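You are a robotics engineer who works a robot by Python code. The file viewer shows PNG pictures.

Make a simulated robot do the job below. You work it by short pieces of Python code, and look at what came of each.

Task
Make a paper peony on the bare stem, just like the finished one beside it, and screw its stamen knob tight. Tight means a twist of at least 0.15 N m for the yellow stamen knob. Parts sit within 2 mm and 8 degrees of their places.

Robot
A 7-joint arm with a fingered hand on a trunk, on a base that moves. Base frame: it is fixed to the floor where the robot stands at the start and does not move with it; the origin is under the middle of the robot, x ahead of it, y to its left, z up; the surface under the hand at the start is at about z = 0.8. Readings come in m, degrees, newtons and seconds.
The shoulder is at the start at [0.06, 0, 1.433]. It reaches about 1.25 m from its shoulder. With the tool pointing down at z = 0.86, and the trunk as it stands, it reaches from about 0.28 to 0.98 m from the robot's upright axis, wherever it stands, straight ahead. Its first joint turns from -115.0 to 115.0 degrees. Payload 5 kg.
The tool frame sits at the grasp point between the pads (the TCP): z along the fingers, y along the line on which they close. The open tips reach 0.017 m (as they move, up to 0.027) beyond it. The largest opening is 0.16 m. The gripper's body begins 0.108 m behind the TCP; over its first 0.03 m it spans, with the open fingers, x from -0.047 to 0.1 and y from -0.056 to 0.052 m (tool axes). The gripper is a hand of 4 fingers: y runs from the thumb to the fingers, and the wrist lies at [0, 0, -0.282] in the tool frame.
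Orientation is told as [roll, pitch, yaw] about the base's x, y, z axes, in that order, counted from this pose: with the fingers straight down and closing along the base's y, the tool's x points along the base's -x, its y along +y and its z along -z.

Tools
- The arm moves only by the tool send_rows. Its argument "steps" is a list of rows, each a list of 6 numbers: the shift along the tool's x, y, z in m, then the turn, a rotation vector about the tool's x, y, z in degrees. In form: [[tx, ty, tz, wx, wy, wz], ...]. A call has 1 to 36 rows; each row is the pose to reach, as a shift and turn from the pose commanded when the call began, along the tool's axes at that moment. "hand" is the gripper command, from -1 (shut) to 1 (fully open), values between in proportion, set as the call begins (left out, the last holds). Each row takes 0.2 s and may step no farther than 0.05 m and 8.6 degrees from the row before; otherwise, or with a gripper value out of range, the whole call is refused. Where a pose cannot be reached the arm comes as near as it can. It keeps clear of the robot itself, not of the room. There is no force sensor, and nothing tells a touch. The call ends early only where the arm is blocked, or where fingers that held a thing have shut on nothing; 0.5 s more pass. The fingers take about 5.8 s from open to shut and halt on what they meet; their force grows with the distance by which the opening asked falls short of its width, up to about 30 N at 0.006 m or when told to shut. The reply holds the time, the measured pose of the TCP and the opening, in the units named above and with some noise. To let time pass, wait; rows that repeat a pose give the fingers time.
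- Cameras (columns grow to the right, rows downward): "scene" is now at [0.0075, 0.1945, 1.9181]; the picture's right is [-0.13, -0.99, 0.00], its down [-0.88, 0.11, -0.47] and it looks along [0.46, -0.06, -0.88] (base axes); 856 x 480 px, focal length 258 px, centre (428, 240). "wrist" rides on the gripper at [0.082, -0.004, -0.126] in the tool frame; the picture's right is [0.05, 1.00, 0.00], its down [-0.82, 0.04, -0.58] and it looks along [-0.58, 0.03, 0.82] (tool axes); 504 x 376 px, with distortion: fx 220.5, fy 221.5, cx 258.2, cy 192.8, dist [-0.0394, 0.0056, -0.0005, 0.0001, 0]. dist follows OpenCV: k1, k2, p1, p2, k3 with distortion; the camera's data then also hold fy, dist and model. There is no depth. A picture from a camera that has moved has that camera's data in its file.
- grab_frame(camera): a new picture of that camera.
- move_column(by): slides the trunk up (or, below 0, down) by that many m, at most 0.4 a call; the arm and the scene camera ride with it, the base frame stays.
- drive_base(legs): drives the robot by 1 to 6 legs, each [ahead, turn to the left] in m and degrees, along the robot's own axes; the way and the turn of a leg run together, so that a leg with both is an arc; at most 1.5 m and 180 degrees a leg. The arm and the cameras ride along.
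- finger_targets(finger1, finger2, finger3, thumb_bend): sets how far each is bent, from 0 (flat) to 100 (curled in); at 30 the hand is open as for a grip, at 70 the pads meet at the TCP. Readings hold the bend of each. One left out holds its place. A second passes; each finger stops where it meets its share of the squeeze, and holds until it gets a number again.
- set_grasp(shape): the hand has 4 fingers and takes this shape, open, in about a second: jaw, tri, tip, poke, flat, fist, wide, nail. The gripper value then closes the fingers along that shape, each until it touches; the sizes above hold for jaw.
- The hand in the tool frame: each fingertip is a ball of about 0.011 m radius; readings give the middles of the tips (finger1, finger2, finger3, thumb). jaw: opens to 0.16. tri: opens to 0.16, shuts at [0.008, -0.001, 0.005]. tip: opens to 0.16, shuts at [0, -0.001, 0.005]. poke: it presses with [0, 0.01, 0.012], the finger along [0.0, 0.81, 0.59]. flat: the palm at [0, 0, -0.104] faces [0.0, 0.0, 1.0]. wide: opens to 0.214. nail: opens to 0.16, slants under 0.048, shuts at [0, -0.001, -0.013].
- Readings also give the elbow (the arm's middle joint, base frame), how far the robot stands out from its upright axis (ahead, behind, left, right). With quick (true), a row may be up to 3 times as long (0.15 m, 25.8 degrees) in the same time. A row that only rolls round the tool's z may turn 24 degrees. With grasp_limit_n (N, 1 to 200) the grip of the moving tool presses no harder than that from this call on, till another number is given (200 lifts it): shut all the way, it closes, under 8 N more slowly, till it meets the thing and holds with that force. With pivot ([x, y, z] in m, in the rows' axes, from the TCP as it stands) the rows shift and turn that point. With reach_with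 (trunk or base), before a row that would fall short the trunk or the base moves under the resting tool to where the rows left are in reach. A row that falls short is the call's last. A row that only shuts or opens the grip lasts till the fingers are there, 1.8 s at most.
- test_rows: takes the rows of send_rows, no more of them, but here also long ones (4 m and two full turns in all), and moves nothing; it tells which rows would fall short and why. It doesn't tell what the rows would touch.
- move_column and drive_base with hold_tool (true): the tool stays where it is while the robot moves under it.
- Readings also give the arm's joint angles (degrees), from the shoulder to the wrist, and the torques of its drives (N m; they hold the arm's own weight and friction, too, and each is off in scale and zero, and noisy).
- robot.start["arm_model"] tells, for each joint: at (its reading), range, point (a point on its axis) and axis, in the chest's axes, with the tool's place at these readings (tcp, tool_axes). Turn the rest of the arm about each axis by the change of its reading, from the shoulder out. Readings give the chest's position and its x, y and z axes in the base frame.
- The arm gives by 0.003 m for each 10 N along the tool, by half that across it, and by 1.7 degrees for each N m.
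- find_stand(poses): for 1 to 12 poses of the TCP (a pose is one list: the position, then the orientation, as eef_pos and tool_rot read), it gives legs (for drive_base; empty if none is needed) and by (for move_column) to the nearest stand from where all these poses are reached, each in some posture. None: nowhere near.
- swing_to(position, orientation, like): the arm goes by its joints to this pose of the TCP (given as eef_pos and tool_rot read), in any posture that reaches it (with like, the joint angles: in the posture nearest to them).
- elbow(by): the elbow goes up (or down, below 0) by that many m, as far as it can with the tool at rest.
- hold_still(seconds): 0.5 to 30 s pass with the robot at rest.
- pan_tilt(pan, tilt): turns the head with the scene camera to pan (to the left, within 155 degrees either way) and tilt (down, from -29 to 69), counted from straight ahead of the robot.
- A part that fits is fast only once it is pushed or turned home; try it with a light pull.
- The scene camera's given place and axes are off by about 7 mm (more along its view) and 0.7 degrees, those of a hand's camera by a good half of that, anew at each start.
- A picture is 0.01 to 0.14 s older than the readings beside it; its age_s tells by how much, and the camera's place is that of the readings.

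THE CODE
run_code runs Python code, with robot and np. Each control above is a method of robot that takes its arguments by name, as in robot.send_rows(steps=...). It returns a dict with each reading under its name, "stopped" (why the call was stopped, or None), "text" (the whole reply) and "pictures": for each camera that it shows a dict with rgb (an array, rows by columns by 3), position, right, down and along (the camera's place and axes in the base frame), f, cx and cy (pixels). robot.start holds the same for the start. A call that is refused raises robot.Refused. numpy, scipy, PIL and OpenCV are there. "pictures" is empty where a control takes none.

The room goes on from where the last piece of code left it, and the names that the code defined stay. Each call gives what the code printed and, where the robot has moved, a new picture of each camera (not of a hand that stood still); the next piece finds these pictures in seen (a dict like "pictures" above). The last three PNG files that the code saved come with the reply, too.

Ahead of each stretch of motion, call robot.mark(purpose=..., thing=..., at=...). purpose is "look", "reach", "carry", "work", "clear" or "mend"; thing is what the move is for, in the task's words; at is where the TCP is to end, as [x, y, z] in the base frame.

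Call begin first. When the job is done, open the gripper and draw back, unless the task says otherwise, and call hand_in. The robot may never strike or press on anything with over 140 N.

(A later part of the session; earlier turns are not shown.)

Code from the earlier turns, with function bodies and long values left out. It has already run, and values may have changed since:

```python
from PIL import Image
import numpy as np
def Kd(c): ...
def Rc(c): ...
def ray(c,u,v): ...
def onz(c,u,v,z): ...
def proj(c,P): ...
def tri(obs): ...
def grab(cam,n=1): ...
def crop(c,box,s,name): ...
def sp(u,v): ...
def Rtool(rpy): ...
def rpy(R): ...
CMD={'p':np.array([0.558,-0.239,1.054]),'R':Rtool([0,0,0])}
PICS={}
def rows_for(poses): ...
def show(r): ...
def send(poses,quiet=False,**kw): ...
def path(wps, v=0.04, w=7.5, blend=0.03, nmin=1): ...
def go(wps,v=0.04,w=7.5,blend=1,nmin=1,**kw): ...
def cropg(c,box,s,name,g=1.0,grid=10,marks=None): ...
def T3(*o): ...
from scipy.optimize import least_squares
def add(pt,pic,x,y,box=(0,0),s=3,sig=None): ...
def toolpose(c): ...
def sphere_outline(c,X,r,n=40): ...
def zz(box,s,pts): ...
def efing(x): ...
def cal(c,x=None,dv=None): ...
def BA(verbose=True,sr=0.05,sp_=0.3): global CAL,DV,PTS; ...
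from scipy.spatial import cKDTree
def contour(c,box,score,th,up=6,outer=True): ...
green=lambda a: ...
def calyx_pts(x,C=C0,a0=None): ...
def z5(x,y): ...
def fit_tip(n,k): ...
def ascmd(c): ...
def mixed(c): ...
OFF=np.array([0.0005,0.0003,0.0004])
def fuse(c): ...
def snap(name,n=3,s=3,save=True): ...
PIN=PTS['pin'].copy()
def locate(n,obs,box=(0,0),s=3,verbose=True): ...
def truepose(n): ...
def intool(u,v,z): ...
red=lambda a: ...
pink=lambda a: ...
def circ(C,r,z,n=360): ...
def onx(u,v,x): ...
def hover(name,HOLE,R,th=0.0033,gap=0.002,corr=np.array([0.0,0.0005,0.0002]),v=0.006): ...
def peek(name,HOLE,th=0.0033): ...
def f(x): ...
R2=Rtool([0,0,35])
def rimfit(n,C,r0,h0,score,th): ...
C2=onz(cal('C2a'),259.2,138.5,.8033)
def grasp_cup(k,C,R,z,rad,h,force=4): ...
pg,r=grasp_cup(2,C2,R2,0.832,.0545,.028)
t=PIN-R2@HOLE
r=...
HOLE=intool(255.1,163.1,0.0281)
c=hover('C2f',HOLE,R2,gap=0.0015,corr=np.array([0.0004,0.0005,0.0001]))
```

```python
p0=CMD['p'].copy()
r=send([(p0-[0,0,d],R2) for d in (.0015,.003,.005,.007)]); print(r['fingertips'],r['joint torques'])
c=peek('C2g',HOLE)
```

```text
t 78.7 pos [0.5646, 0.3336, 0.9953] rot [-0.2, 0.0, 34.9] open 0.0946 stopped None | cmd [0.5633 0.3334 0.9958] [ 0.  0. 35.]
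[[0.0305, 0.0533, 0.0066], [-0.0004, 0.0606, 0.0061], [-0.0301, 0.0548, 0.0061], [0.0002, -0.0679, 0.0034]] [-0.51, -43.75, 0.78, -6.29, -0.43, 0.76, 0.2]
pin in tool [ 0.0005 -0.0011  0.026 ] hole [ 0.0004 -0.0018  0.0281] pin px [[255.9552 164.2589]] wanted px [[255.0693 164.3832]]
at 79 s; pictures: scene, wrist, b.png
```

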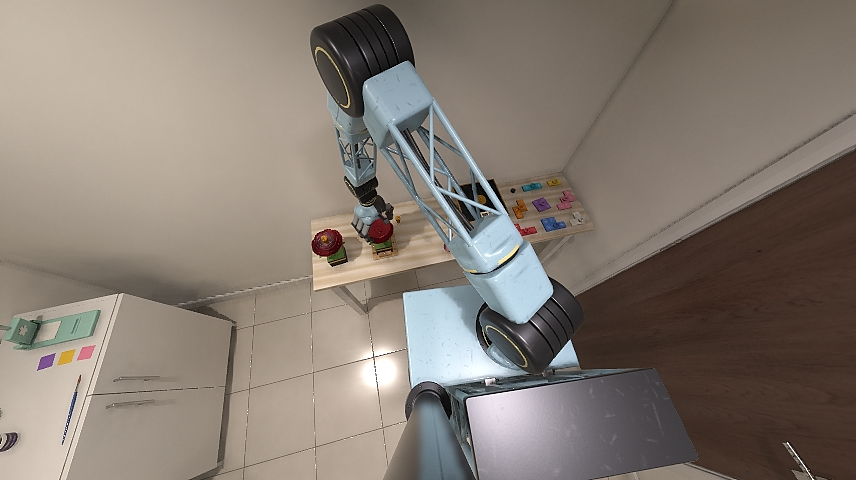

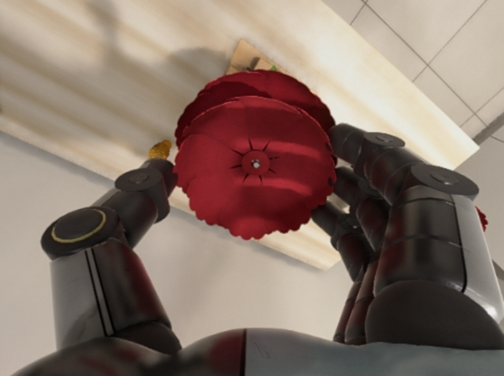

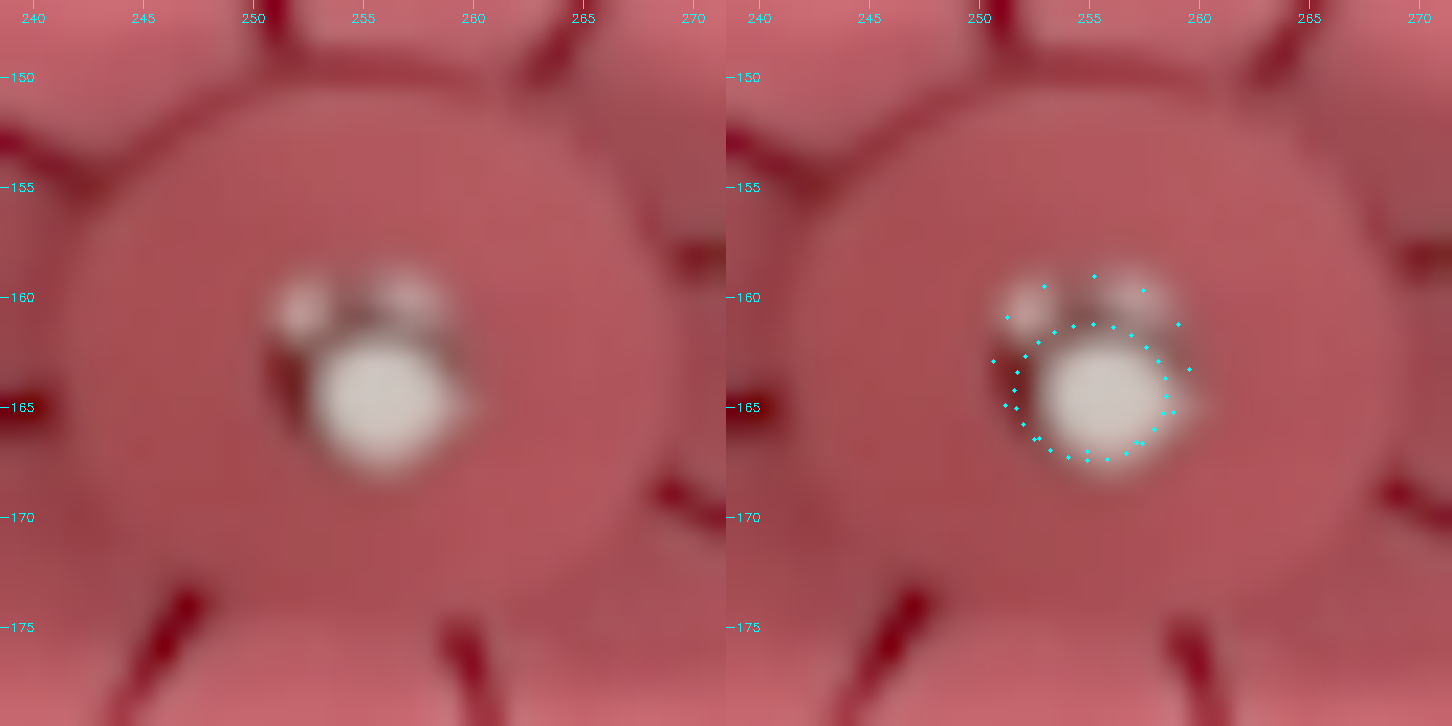

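```python
p0=CMD['p']+R2@np.array([0,0.0004,0]); p0[2]=0.982
r=go([(p0,R2)],v=0.007); print(r['fingertips'],r['joint torques'])
c=snap('C2h',n=2,save=False); a=cropg(c,(150,60,370,260),4,'t.jpg',g=.6)
robot.mark(purpose='clear',thing='second petal layer',at=[p0[0],p0[1],1.025])
r=send([(p0,R2)],hand=0.56,grasp_limit_n=10); print(r['fingertips'])
c=snap('C2i',n=3,save=False); b=cropg(c,(150,60,370,260),4,'t.jpg',g=.6,marks=proj(cal('C2i'),np.vstack([circ(PIN,.011,.944,16),circ(PIN,.0545,.941+.029,60)])))
Image.fromarray(np.hstack([a,b])).save('a.png')
```

```text
t 79.8 pos [0.5637, 0.3338, 0.9835] rot [0.0, 0.2, 34.9] open 0.0946 stopped None | cmd [0.563  0.3337 0.982 ] [ 0.  0. 35.]
[[0.0305, 0.0533, 0.0066], [0.0005, 0.0604, 0.0076], [-0.0301, 0.0548, 0.0061], [0.0002, -0.0679, 0.0034]] [0.59, -42.59, 1.36, -5.54, -0.53, 0.63, 0.15]
t 81.4 pos [0.5642, 0.3347, 0.9823] rot [-0.1, 0.1, 34.9] open 0.126 stopped None | cmd [0.563  0.3337 0.982 ] [ 0.  0. 35.]
[[0.03, 0.0724, 0.0076], [-0.0005, 0.0739, 0.0069], [-0.0309, 0.0723, 0.0073], [-0.0004, -0.077, 0.0042]]
at 81 s; pictures: scene, wrist, a.png
```

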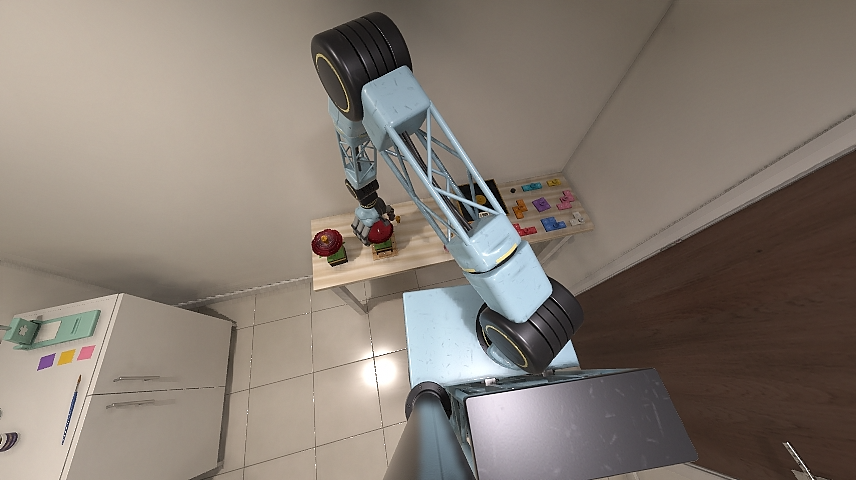

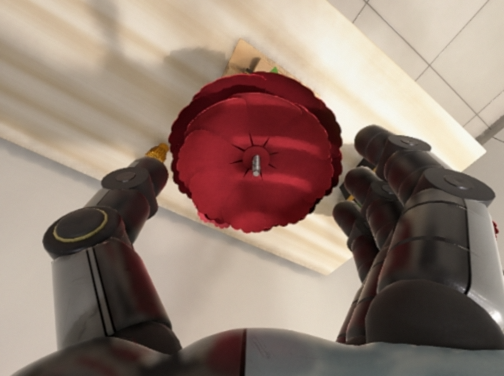

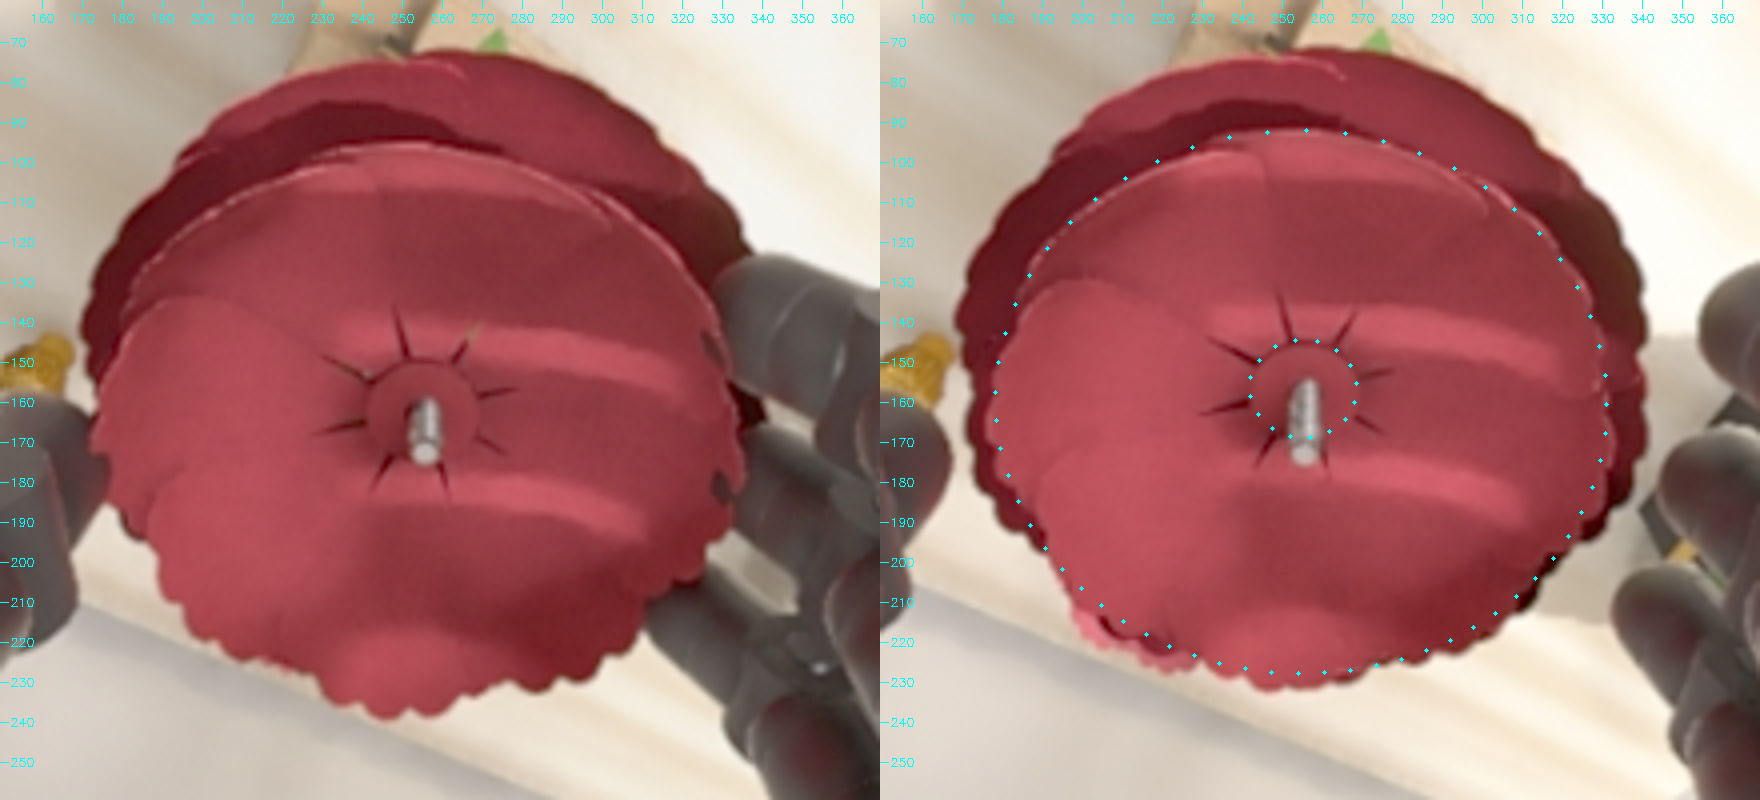

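```python
C3=np.array([0.7122,0.375,.8033]); R3=Rtool([0,0,54]); p0=CMD['p'].copy()
robot.mark(purpose='reach',thing='third petal layer',at=[C3[0],C3[1],0.837])
r=go([([p0[0],p0[1],1.025],R2),([0.715,0.393,1.025],R3),([0.715,0.39,0.89],R3)],v=0.03)
c=snap('C3a',n=4)
cropg(c,(170,50,350,210),6,'a.png',g=.6,marks=proj(cal('C3a'),np.vstack([C3,circ(C3,.045,.831,60)])));
```

```text
t 84.6 pos [0.7148, 0.3907, 0.8892] rot [0.0, 0.2, 54.1] open 0.1262 stopped None | cmd [0.715 0.39  0.89 ] [ 0.  0. 54.]
at 85 s; pictures: scene, wrist, C3a.png, a.png
```

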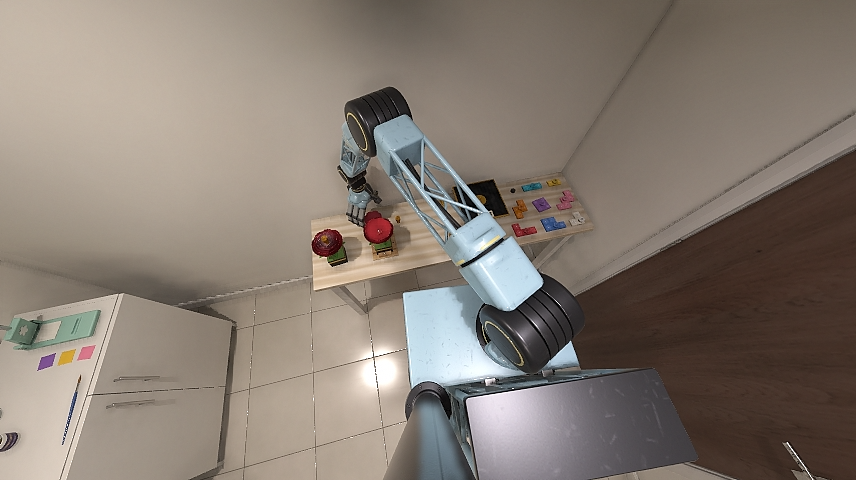

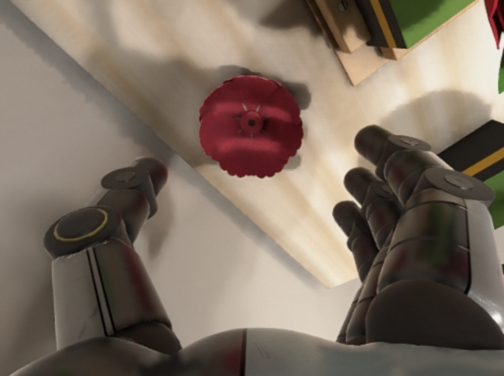

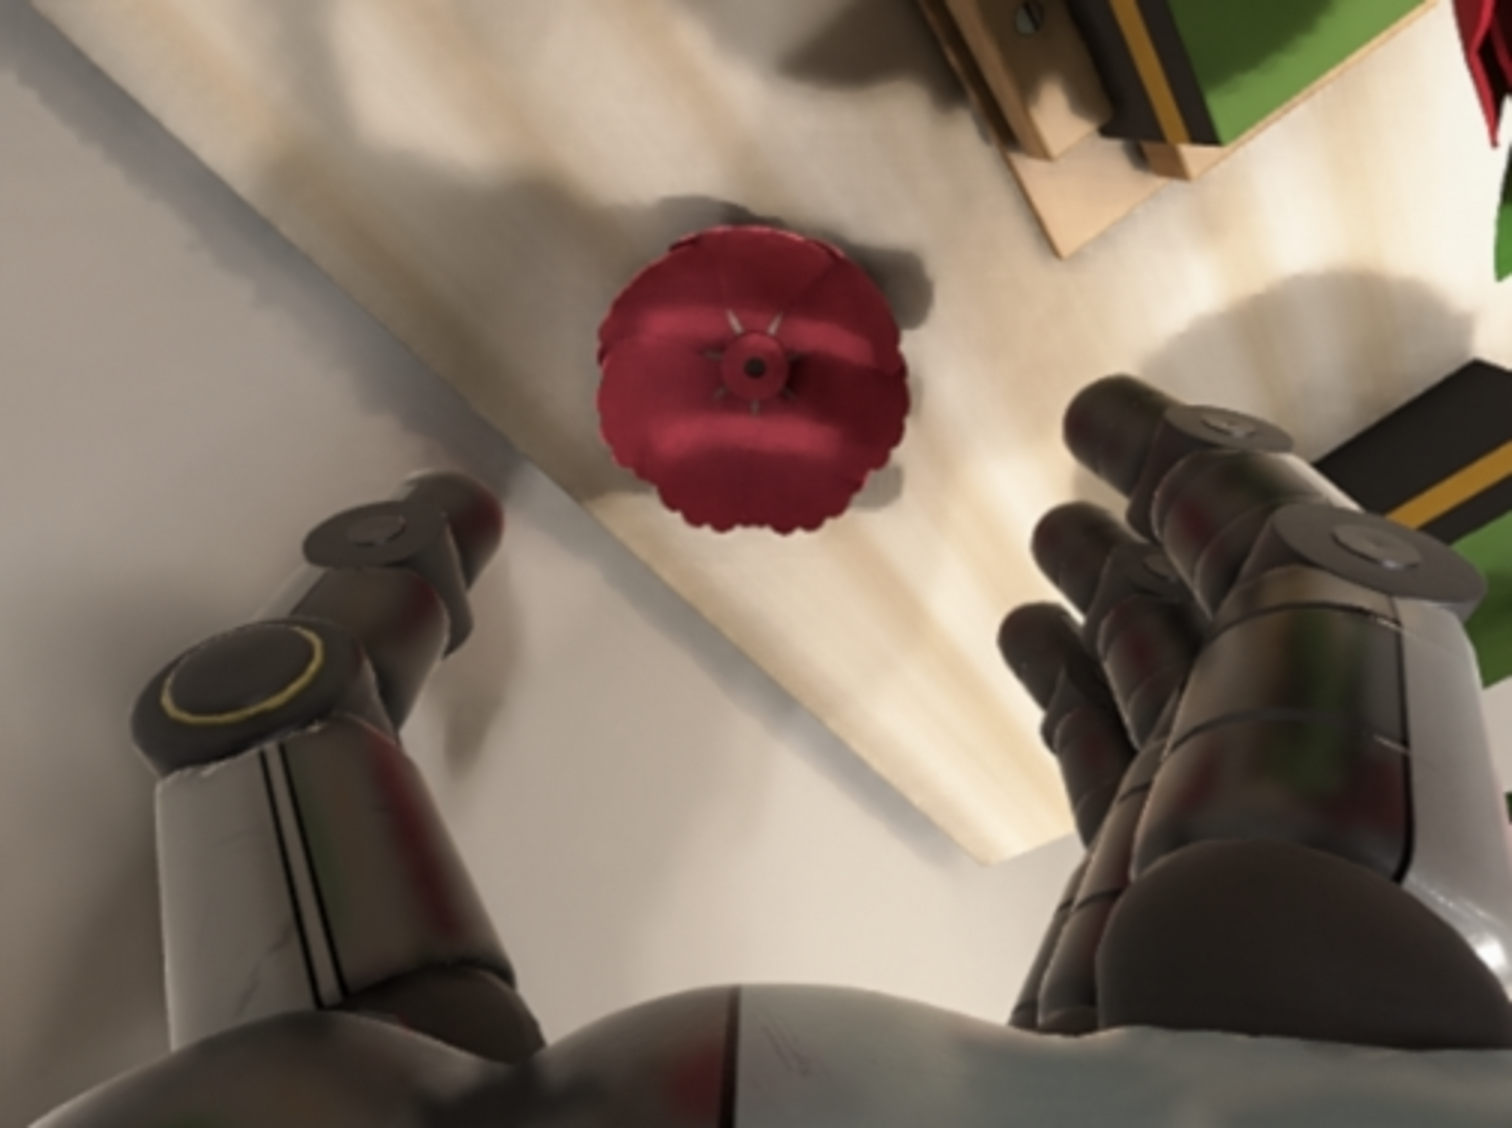

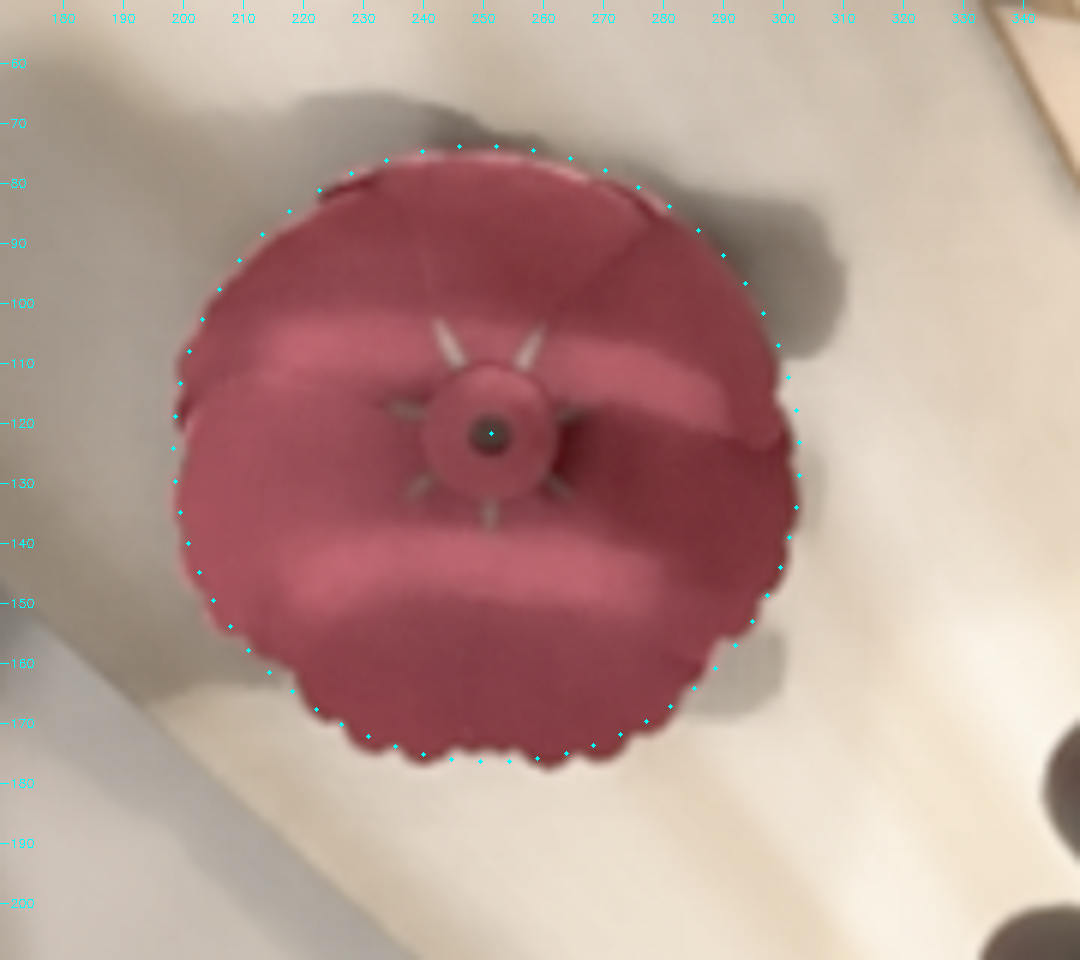

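```python
C3=onz(cal('C3a'),251.2,122.2,.8033); print(C3)
pg,r=grasp_cup(3,C3,R3,0.8345,.045,.031)
```

```text
[0.7127 0.3752 0.8033]
t 86.3 pos [0.7128, 0.3767, 0.8356] rot [-0.1, 0.2, 54.1] open 0.1035 stopped None | cmd [0.7122 0.3749 0.8341] [ 0.  0. 54.]
[[0.0301, 0.0606, 0.0059], [0.0, 0.0619, 0.0072], [-0.03, 0.0612, 0.0059], [-0.0007, -0.0649, 0.0049]]
t 88.3 pos [0.7131, 0.3773, 0.8351] rot [-0.1, 0.2, 54.1] open 0.0814 stopped None | cmd [0.7122 0.3749 0.8341] [ 0.  0. 54.]
[54.0, 48.0, 54.0, 47.0] [[0.0299, 0.0428, 0.0059], [0.0, 0.0543, 0.007], [-0.0294, 0.0419, 0.0068], [0.0, -0.0597, 0.0031]]
[0.712  0.3753 0.8352]
at 88 s; pictures: scene, wrist, a.png
```

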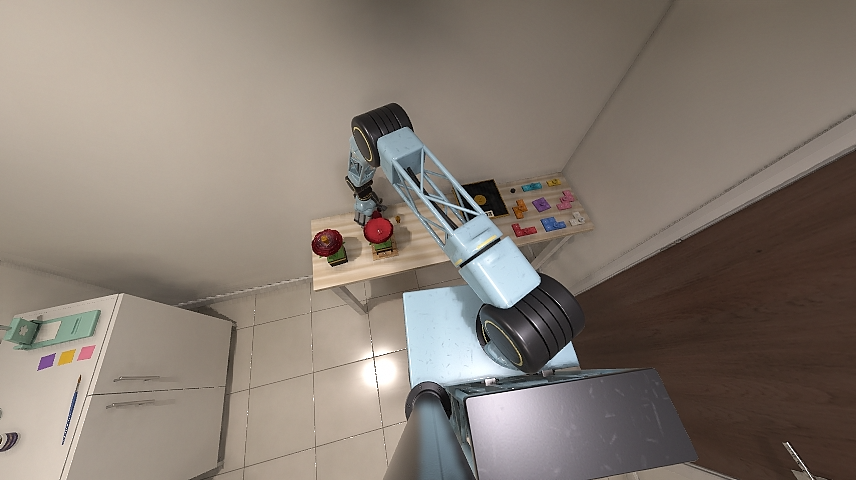

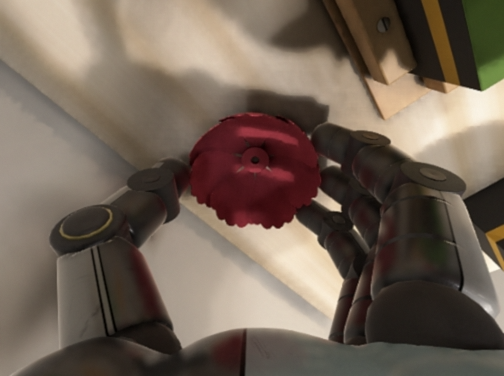

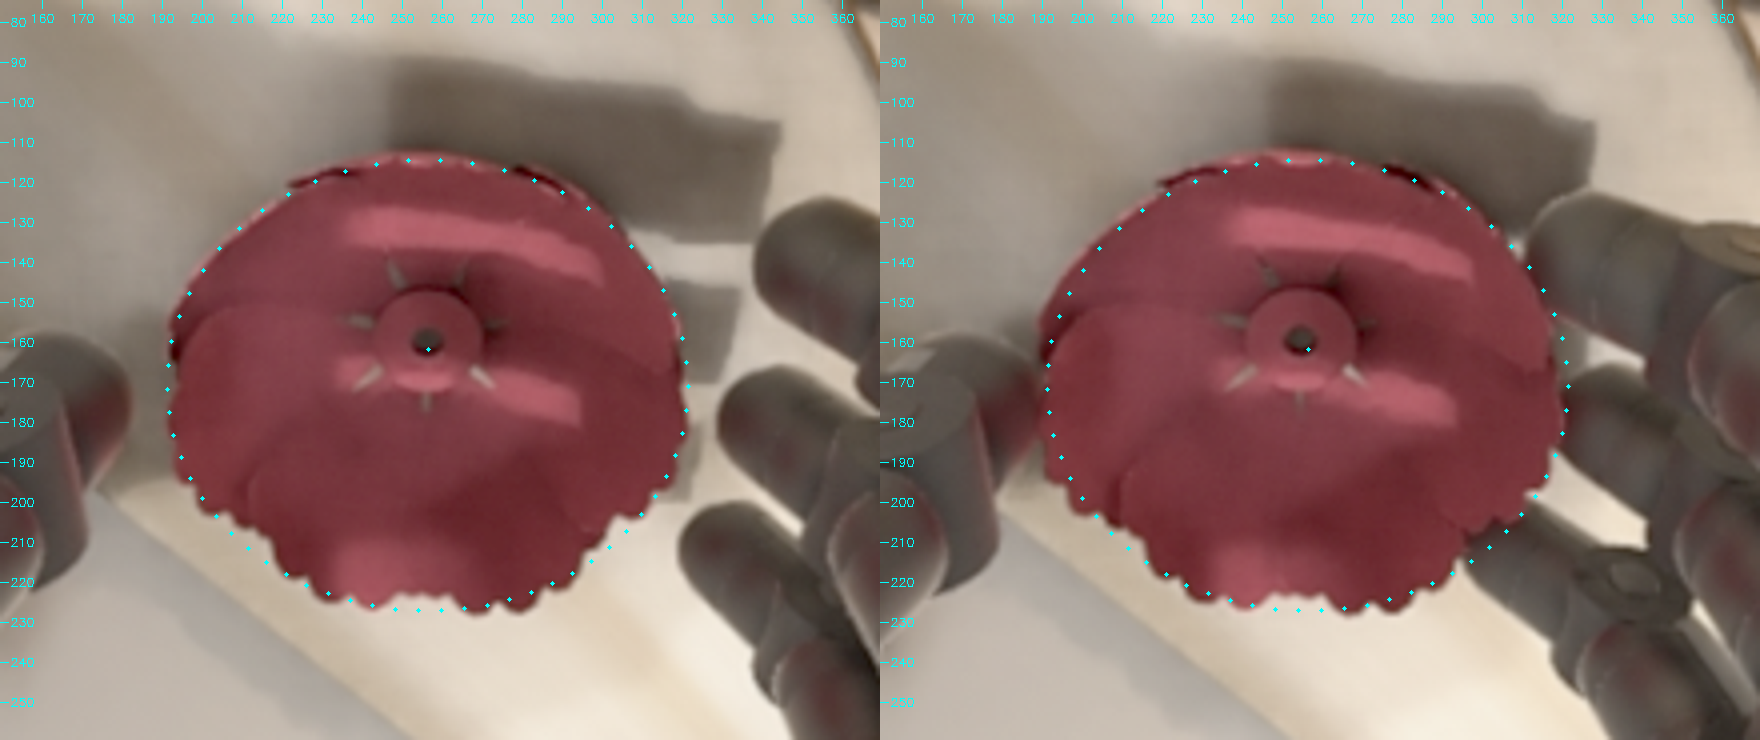

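```python
robot.mark(purpose='carry',thing='third petal layer',at=[PIN[0],PIN[1],0.992])
HOLE=intool(254.4,159.6,0.8353-.8033); t=PIN-R3@HOLE
r=go([(pg+[0,0,0.012],R3),([0.715,0.39,0.89],R3),([0.712,0.388,1.022],R3),([0.64,0.36,1.03],R3),([t[0],t[1]-.0005,1.022],R3)],v=[0.007,0.025,0.03,0.03,0.03]); print(r['bend'],r['fingertips'])
c=peek('C3e',HOLE)
a=cropg(PICS['C3c'],(170,90,340,240),5,'t.jpg',g=.6);b=cropg(c,(170,90,340,240),5,'t.jpg',g=.6);Image.fromarray(np.hstack([a,b])).save('a.png')
```

```text
t 91.9 pos [0.5632, 0.3366, 1.0207] rot [-0.1, 0.1, 54.1] open 0.0806 stopped None | cmd [0.5632 0.3343 1.022 ] [ 0.  0. 54.]
[54.0, 49.0, 55.0, 48.0] [[0.0299, 0.0428, 0.0059], [-0.0001, 0.0526, 0.0074], [-0.0301, 0.0419, 0.0064], [-0.0006, -0.0579, 0.0041]]
pin in tool [ 0.0022 -0.0014  0.0511] hole [ 0.0014 -0.0024  0.032 ] pin px [[255.9808 148.6304]] wanted px [[254.7073 149.4734]]
at 92 s; pictures: scene, wrist, b.png, a.png
```

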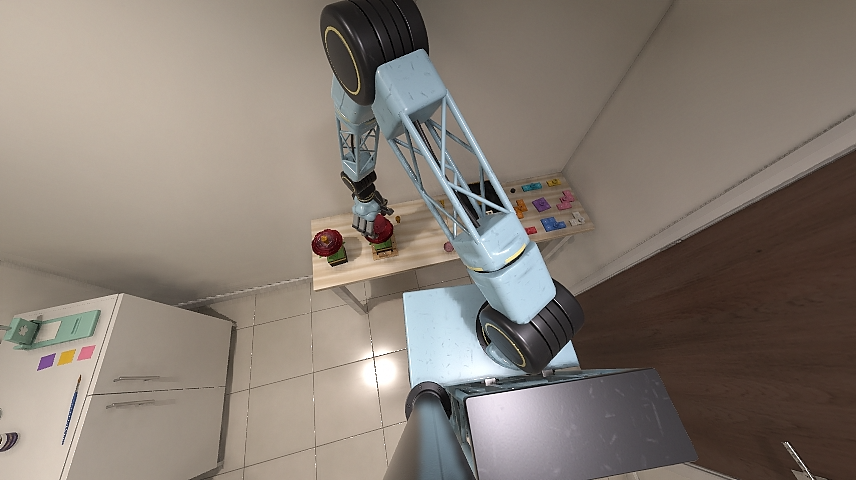

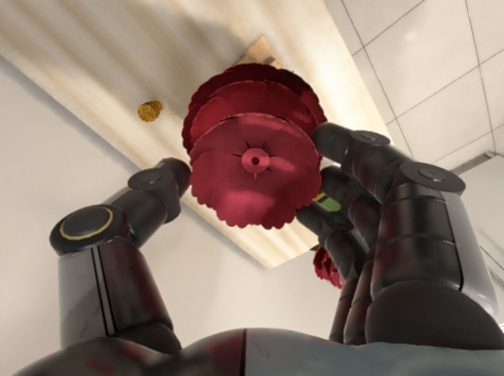

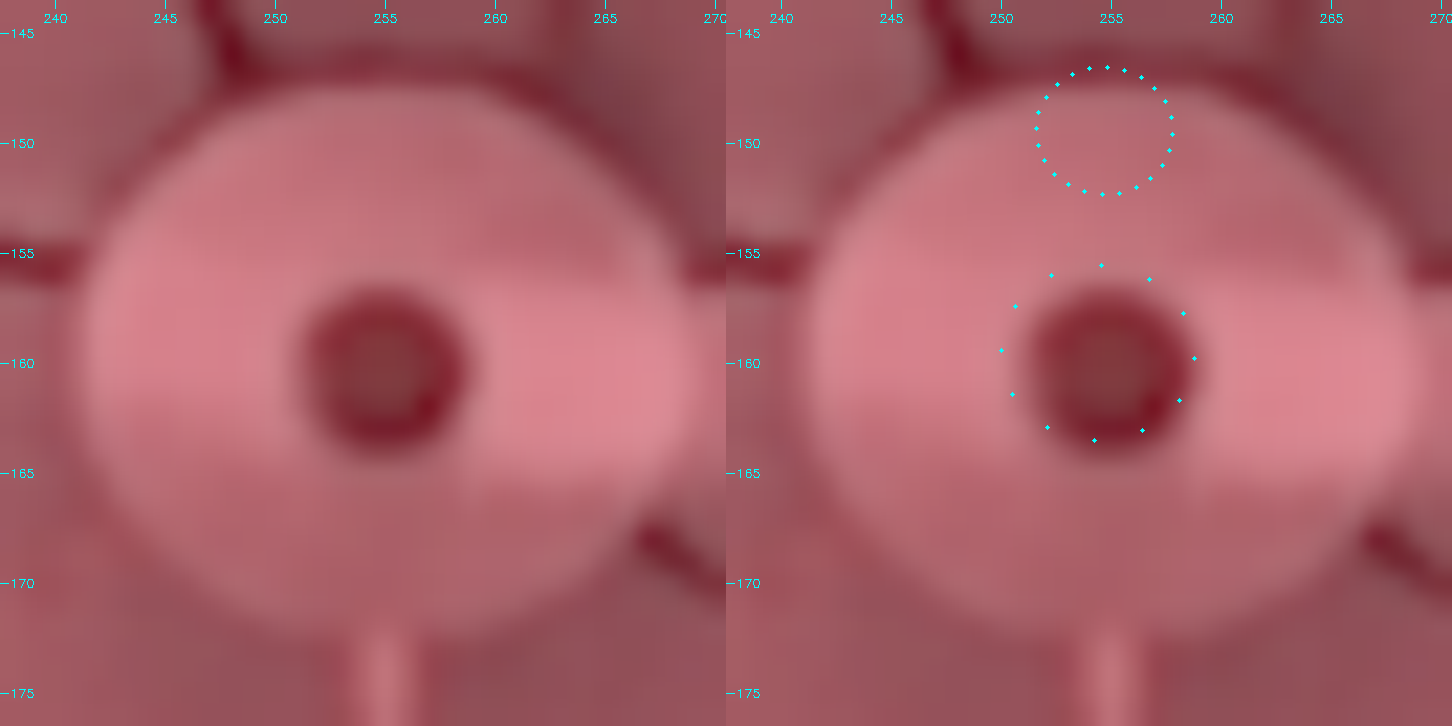

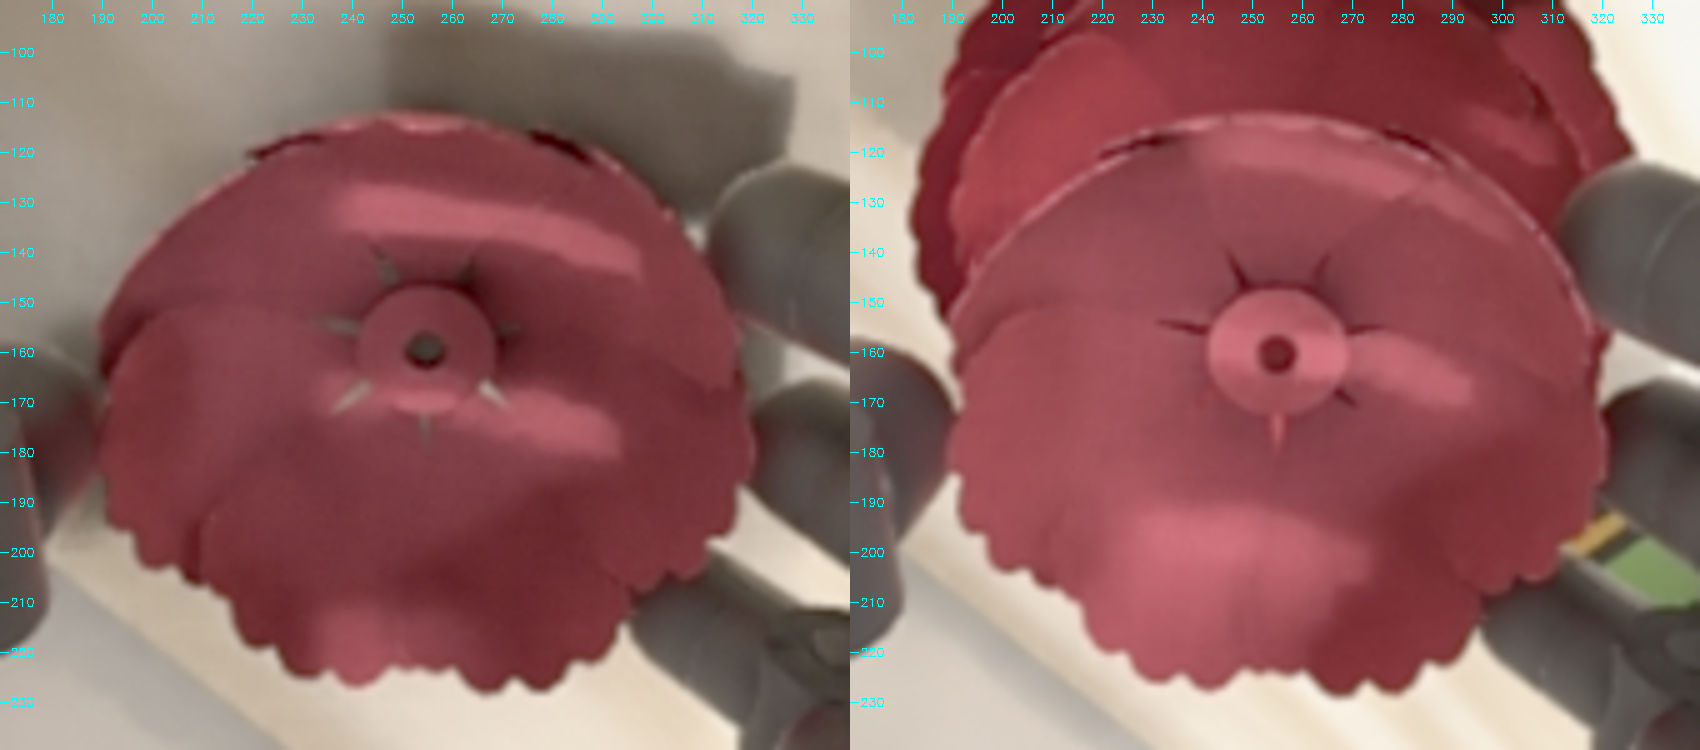

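```python
HOLE=intool(254.9,160.4,0.0314)
c=hover('C3f',HOLE,R3,gap=0.0015,corr=np.array([0.0007,0.0004,0.0001]))
```

```text
t 93.1 pos [0.5628, 0.336, 1.0068] rot [-0.1, 0.2, 54.1] open 0.0806 stopped None | cmd [0.5627 0.3338 1.0061] [ 0.  0. 54.]
pin in tool [ 0.0009 -0.0023  0.0367] hole [ 0.001  -0.002   0.0314] pin px [[254.5908 157.4973]] wanted px [[254.9781 157.4059]]
at 93 s; pictures: scene, wrist, b.png
```

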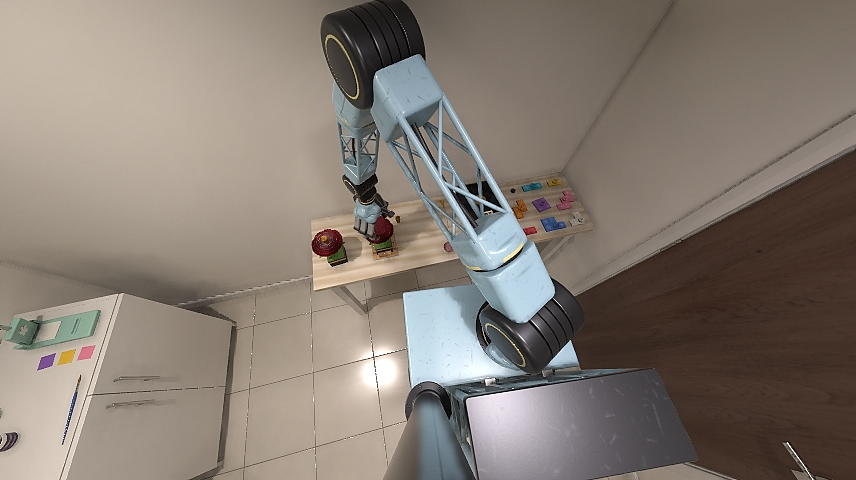

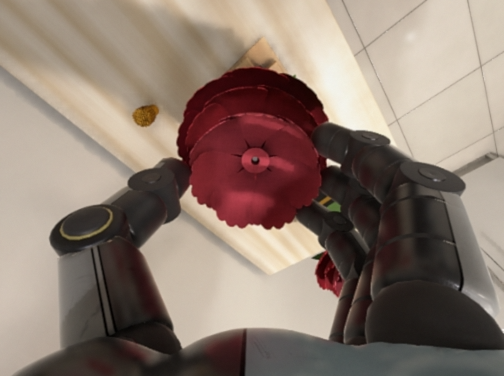

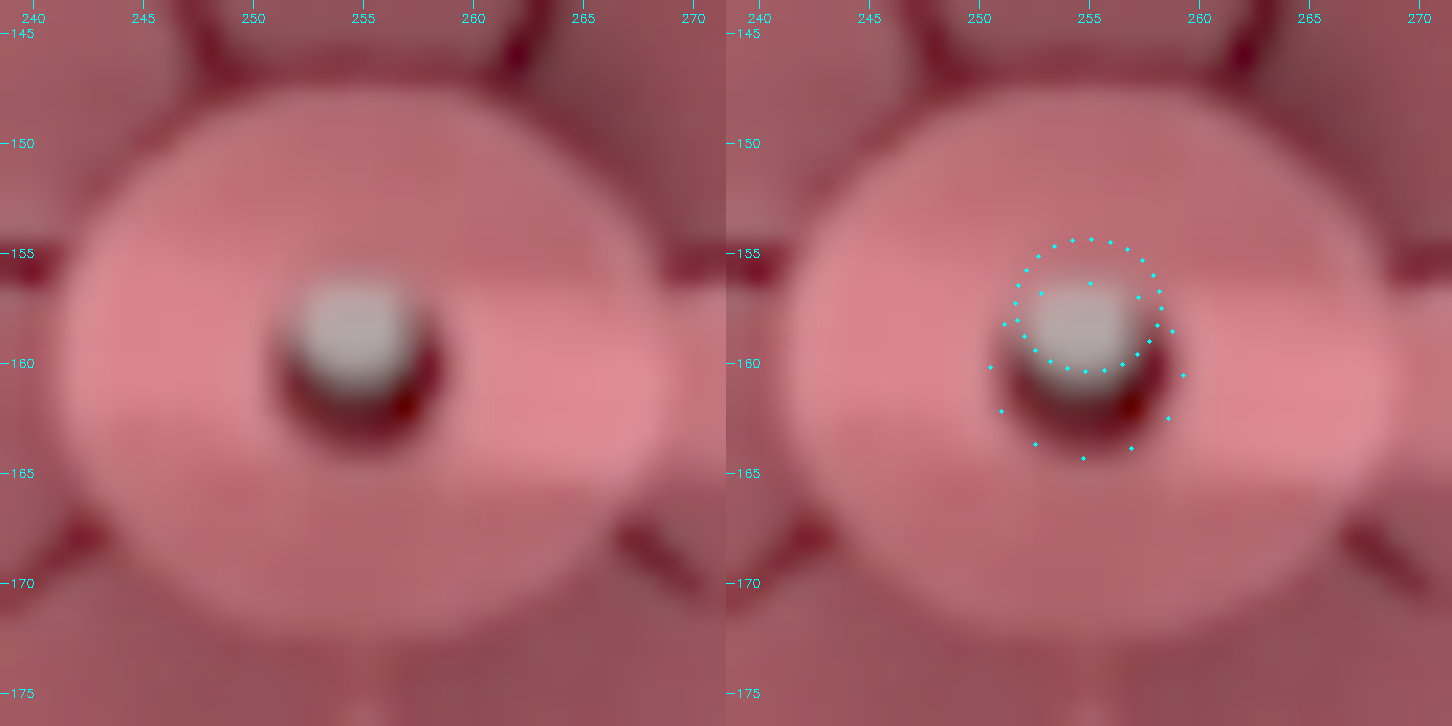

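```python
p0=CMD['p']+R3@np.array([-0.0005,-0.0002,0])
r=send([(p0-[0,0,d],R3) for d in (.0005,.002,.0035,.0055,.0075)]); print(r['fingertips'],r['joint torques'])
c=peek('C3g',HOLE)
```

```text
t 94.5 pos [0.5642, 0.3347, 0.9979] rot [-0.1, 0.2, 54.1] open 0.0806 stopped None | cmd [0.5631 0.3341 0.9986] [ 0.  0. 54.]
[[0.0299, 0.0428, 0.0059], [-0.0001, 0.0526, 0.0074], [-0.0301, 0.0419, 0.0064], [-0.0006, -0.0579, 0.0041]] [0.29, -43.5, 2.53, -5.66, -0.34, 0.79, 0.36]
pin in tool [ 0.0013 -0.0007  0.0285] hole [ 0.001  -0.002   0.0314] pin px [[256.5051 161.8915]] wanted px [[254.855  162.1262]]
at 95 s; pictures: scene, wrist, b.png
```

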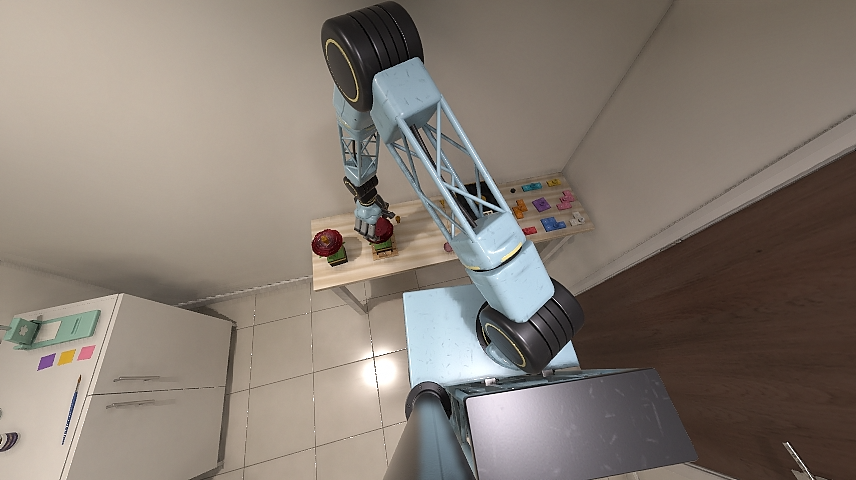

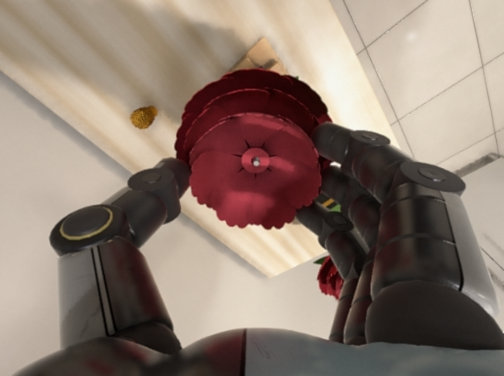

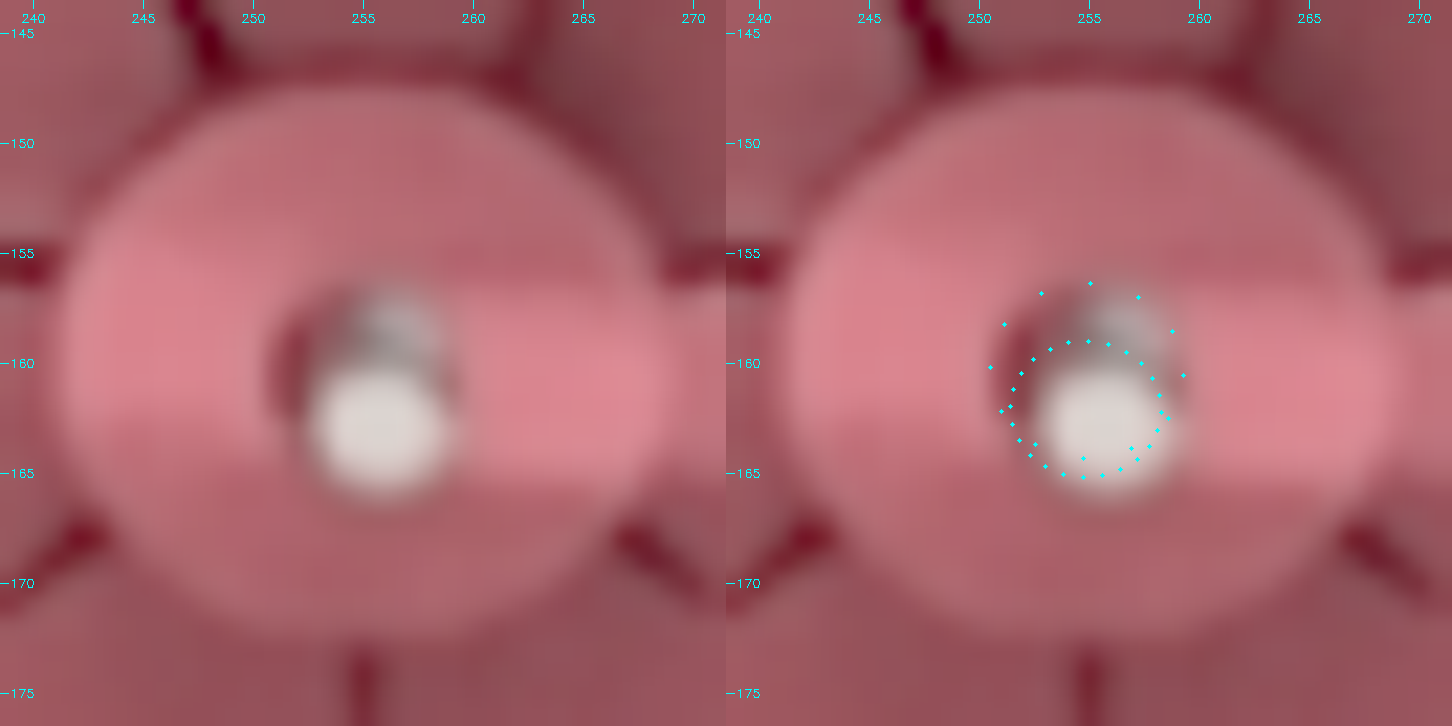

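```python
p0=CMD['p']+R3@np.array([0,0.0004,0]); p0[2]=0.9925
r=go([(p0,R3)],v=0.006); print(r['fingertips'],r['joint torques'])
c=snap('C3h',n=2,save=False); a=cropg(c,(150,60,370,260),4,'t.jpg',g=.6)
robot.mark(purpose='clear',thing='third petal layer',at=[p0[0],p0[1],1.025])
r=send([(p0,R3)],hand=0.32,grasp_limit_n=10); print(r['fingertips'])
c=snap('C3i',n=3,save=False); b=cropg(c,(150,60,370,260),4,'t.jpg',g=.6,marks=proj(cal('C3i'),np.vstack([circ(PIN,.011,.9475,16),circ(PIN,.045,.9445+.031,60)])))
Image.fromarray(np.hstack([a,b])).save('b.png')
C4=PTS['h4'].copy(); R4=Rtool([0,0,25])
robot.mark(purpose='reach',thing='fourth petal layer',at=[C4[0],C4[1],0.835])
r=go([([p0[0],p0[1],1.03],R3),([0.55,0.19,1.02],Rtool([0,0,45])),([C4[0],C4[1]+.01,0.935],R4),([C4[0],C4[1],0.89],R4)],v=[0.025,0.04,0.04,0.025])
c=snap('C4a',n=4)
cropg(c,(170,50,350,210),6,'a.png',g=.6,marks=proj(cal('C4a'),np.vstack([C4,circ(C4,.035,.830,60)])));
```

```text
t 95.3 pos [0.5638, 0.336, 0.995] rot [-0.1, 0.2, 54.1] open 0.0806 stopped None | cmd [0.5628 0.3343 0.9925] [ 0.  0. 54.]
[[0.0299, 0.0428, 0.0059], [-0.0001, 0.0526, 0.0074], [-0.0301, 0.0419, 0.0064], [-0.0006, -0.0579, 0.0041]] [1.21, -42.35, 1.68, -5.42, -0.54, 0.77, 0.15]
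t 97.0 pos [0.5643, 0.3356, 0.9931] rot [-0.1, 0.2, 54.1] open 0.1071 stopped None | cmd [0.5628 0.3343 0.9925] [ 0.  0. 54.]
[[0.0302, 0.0629, 0.007], [-0.0006, 0.0642, 0.0074], [-0.0296, 0.063, 0.0052], [0.0001, -0.0672, 0.0036]]
t 100.7 pos [0.5356, -0.0878, 0.8885] rot [-0.1, -0.2, 24.8] open 0.1067 stopped None | cmd [ 0.533  -0.0869  0.89  ] [ 0.  0. 25.]
at 101 s; pictures: scene, wrist, b.png, C4a.png, a.png
```

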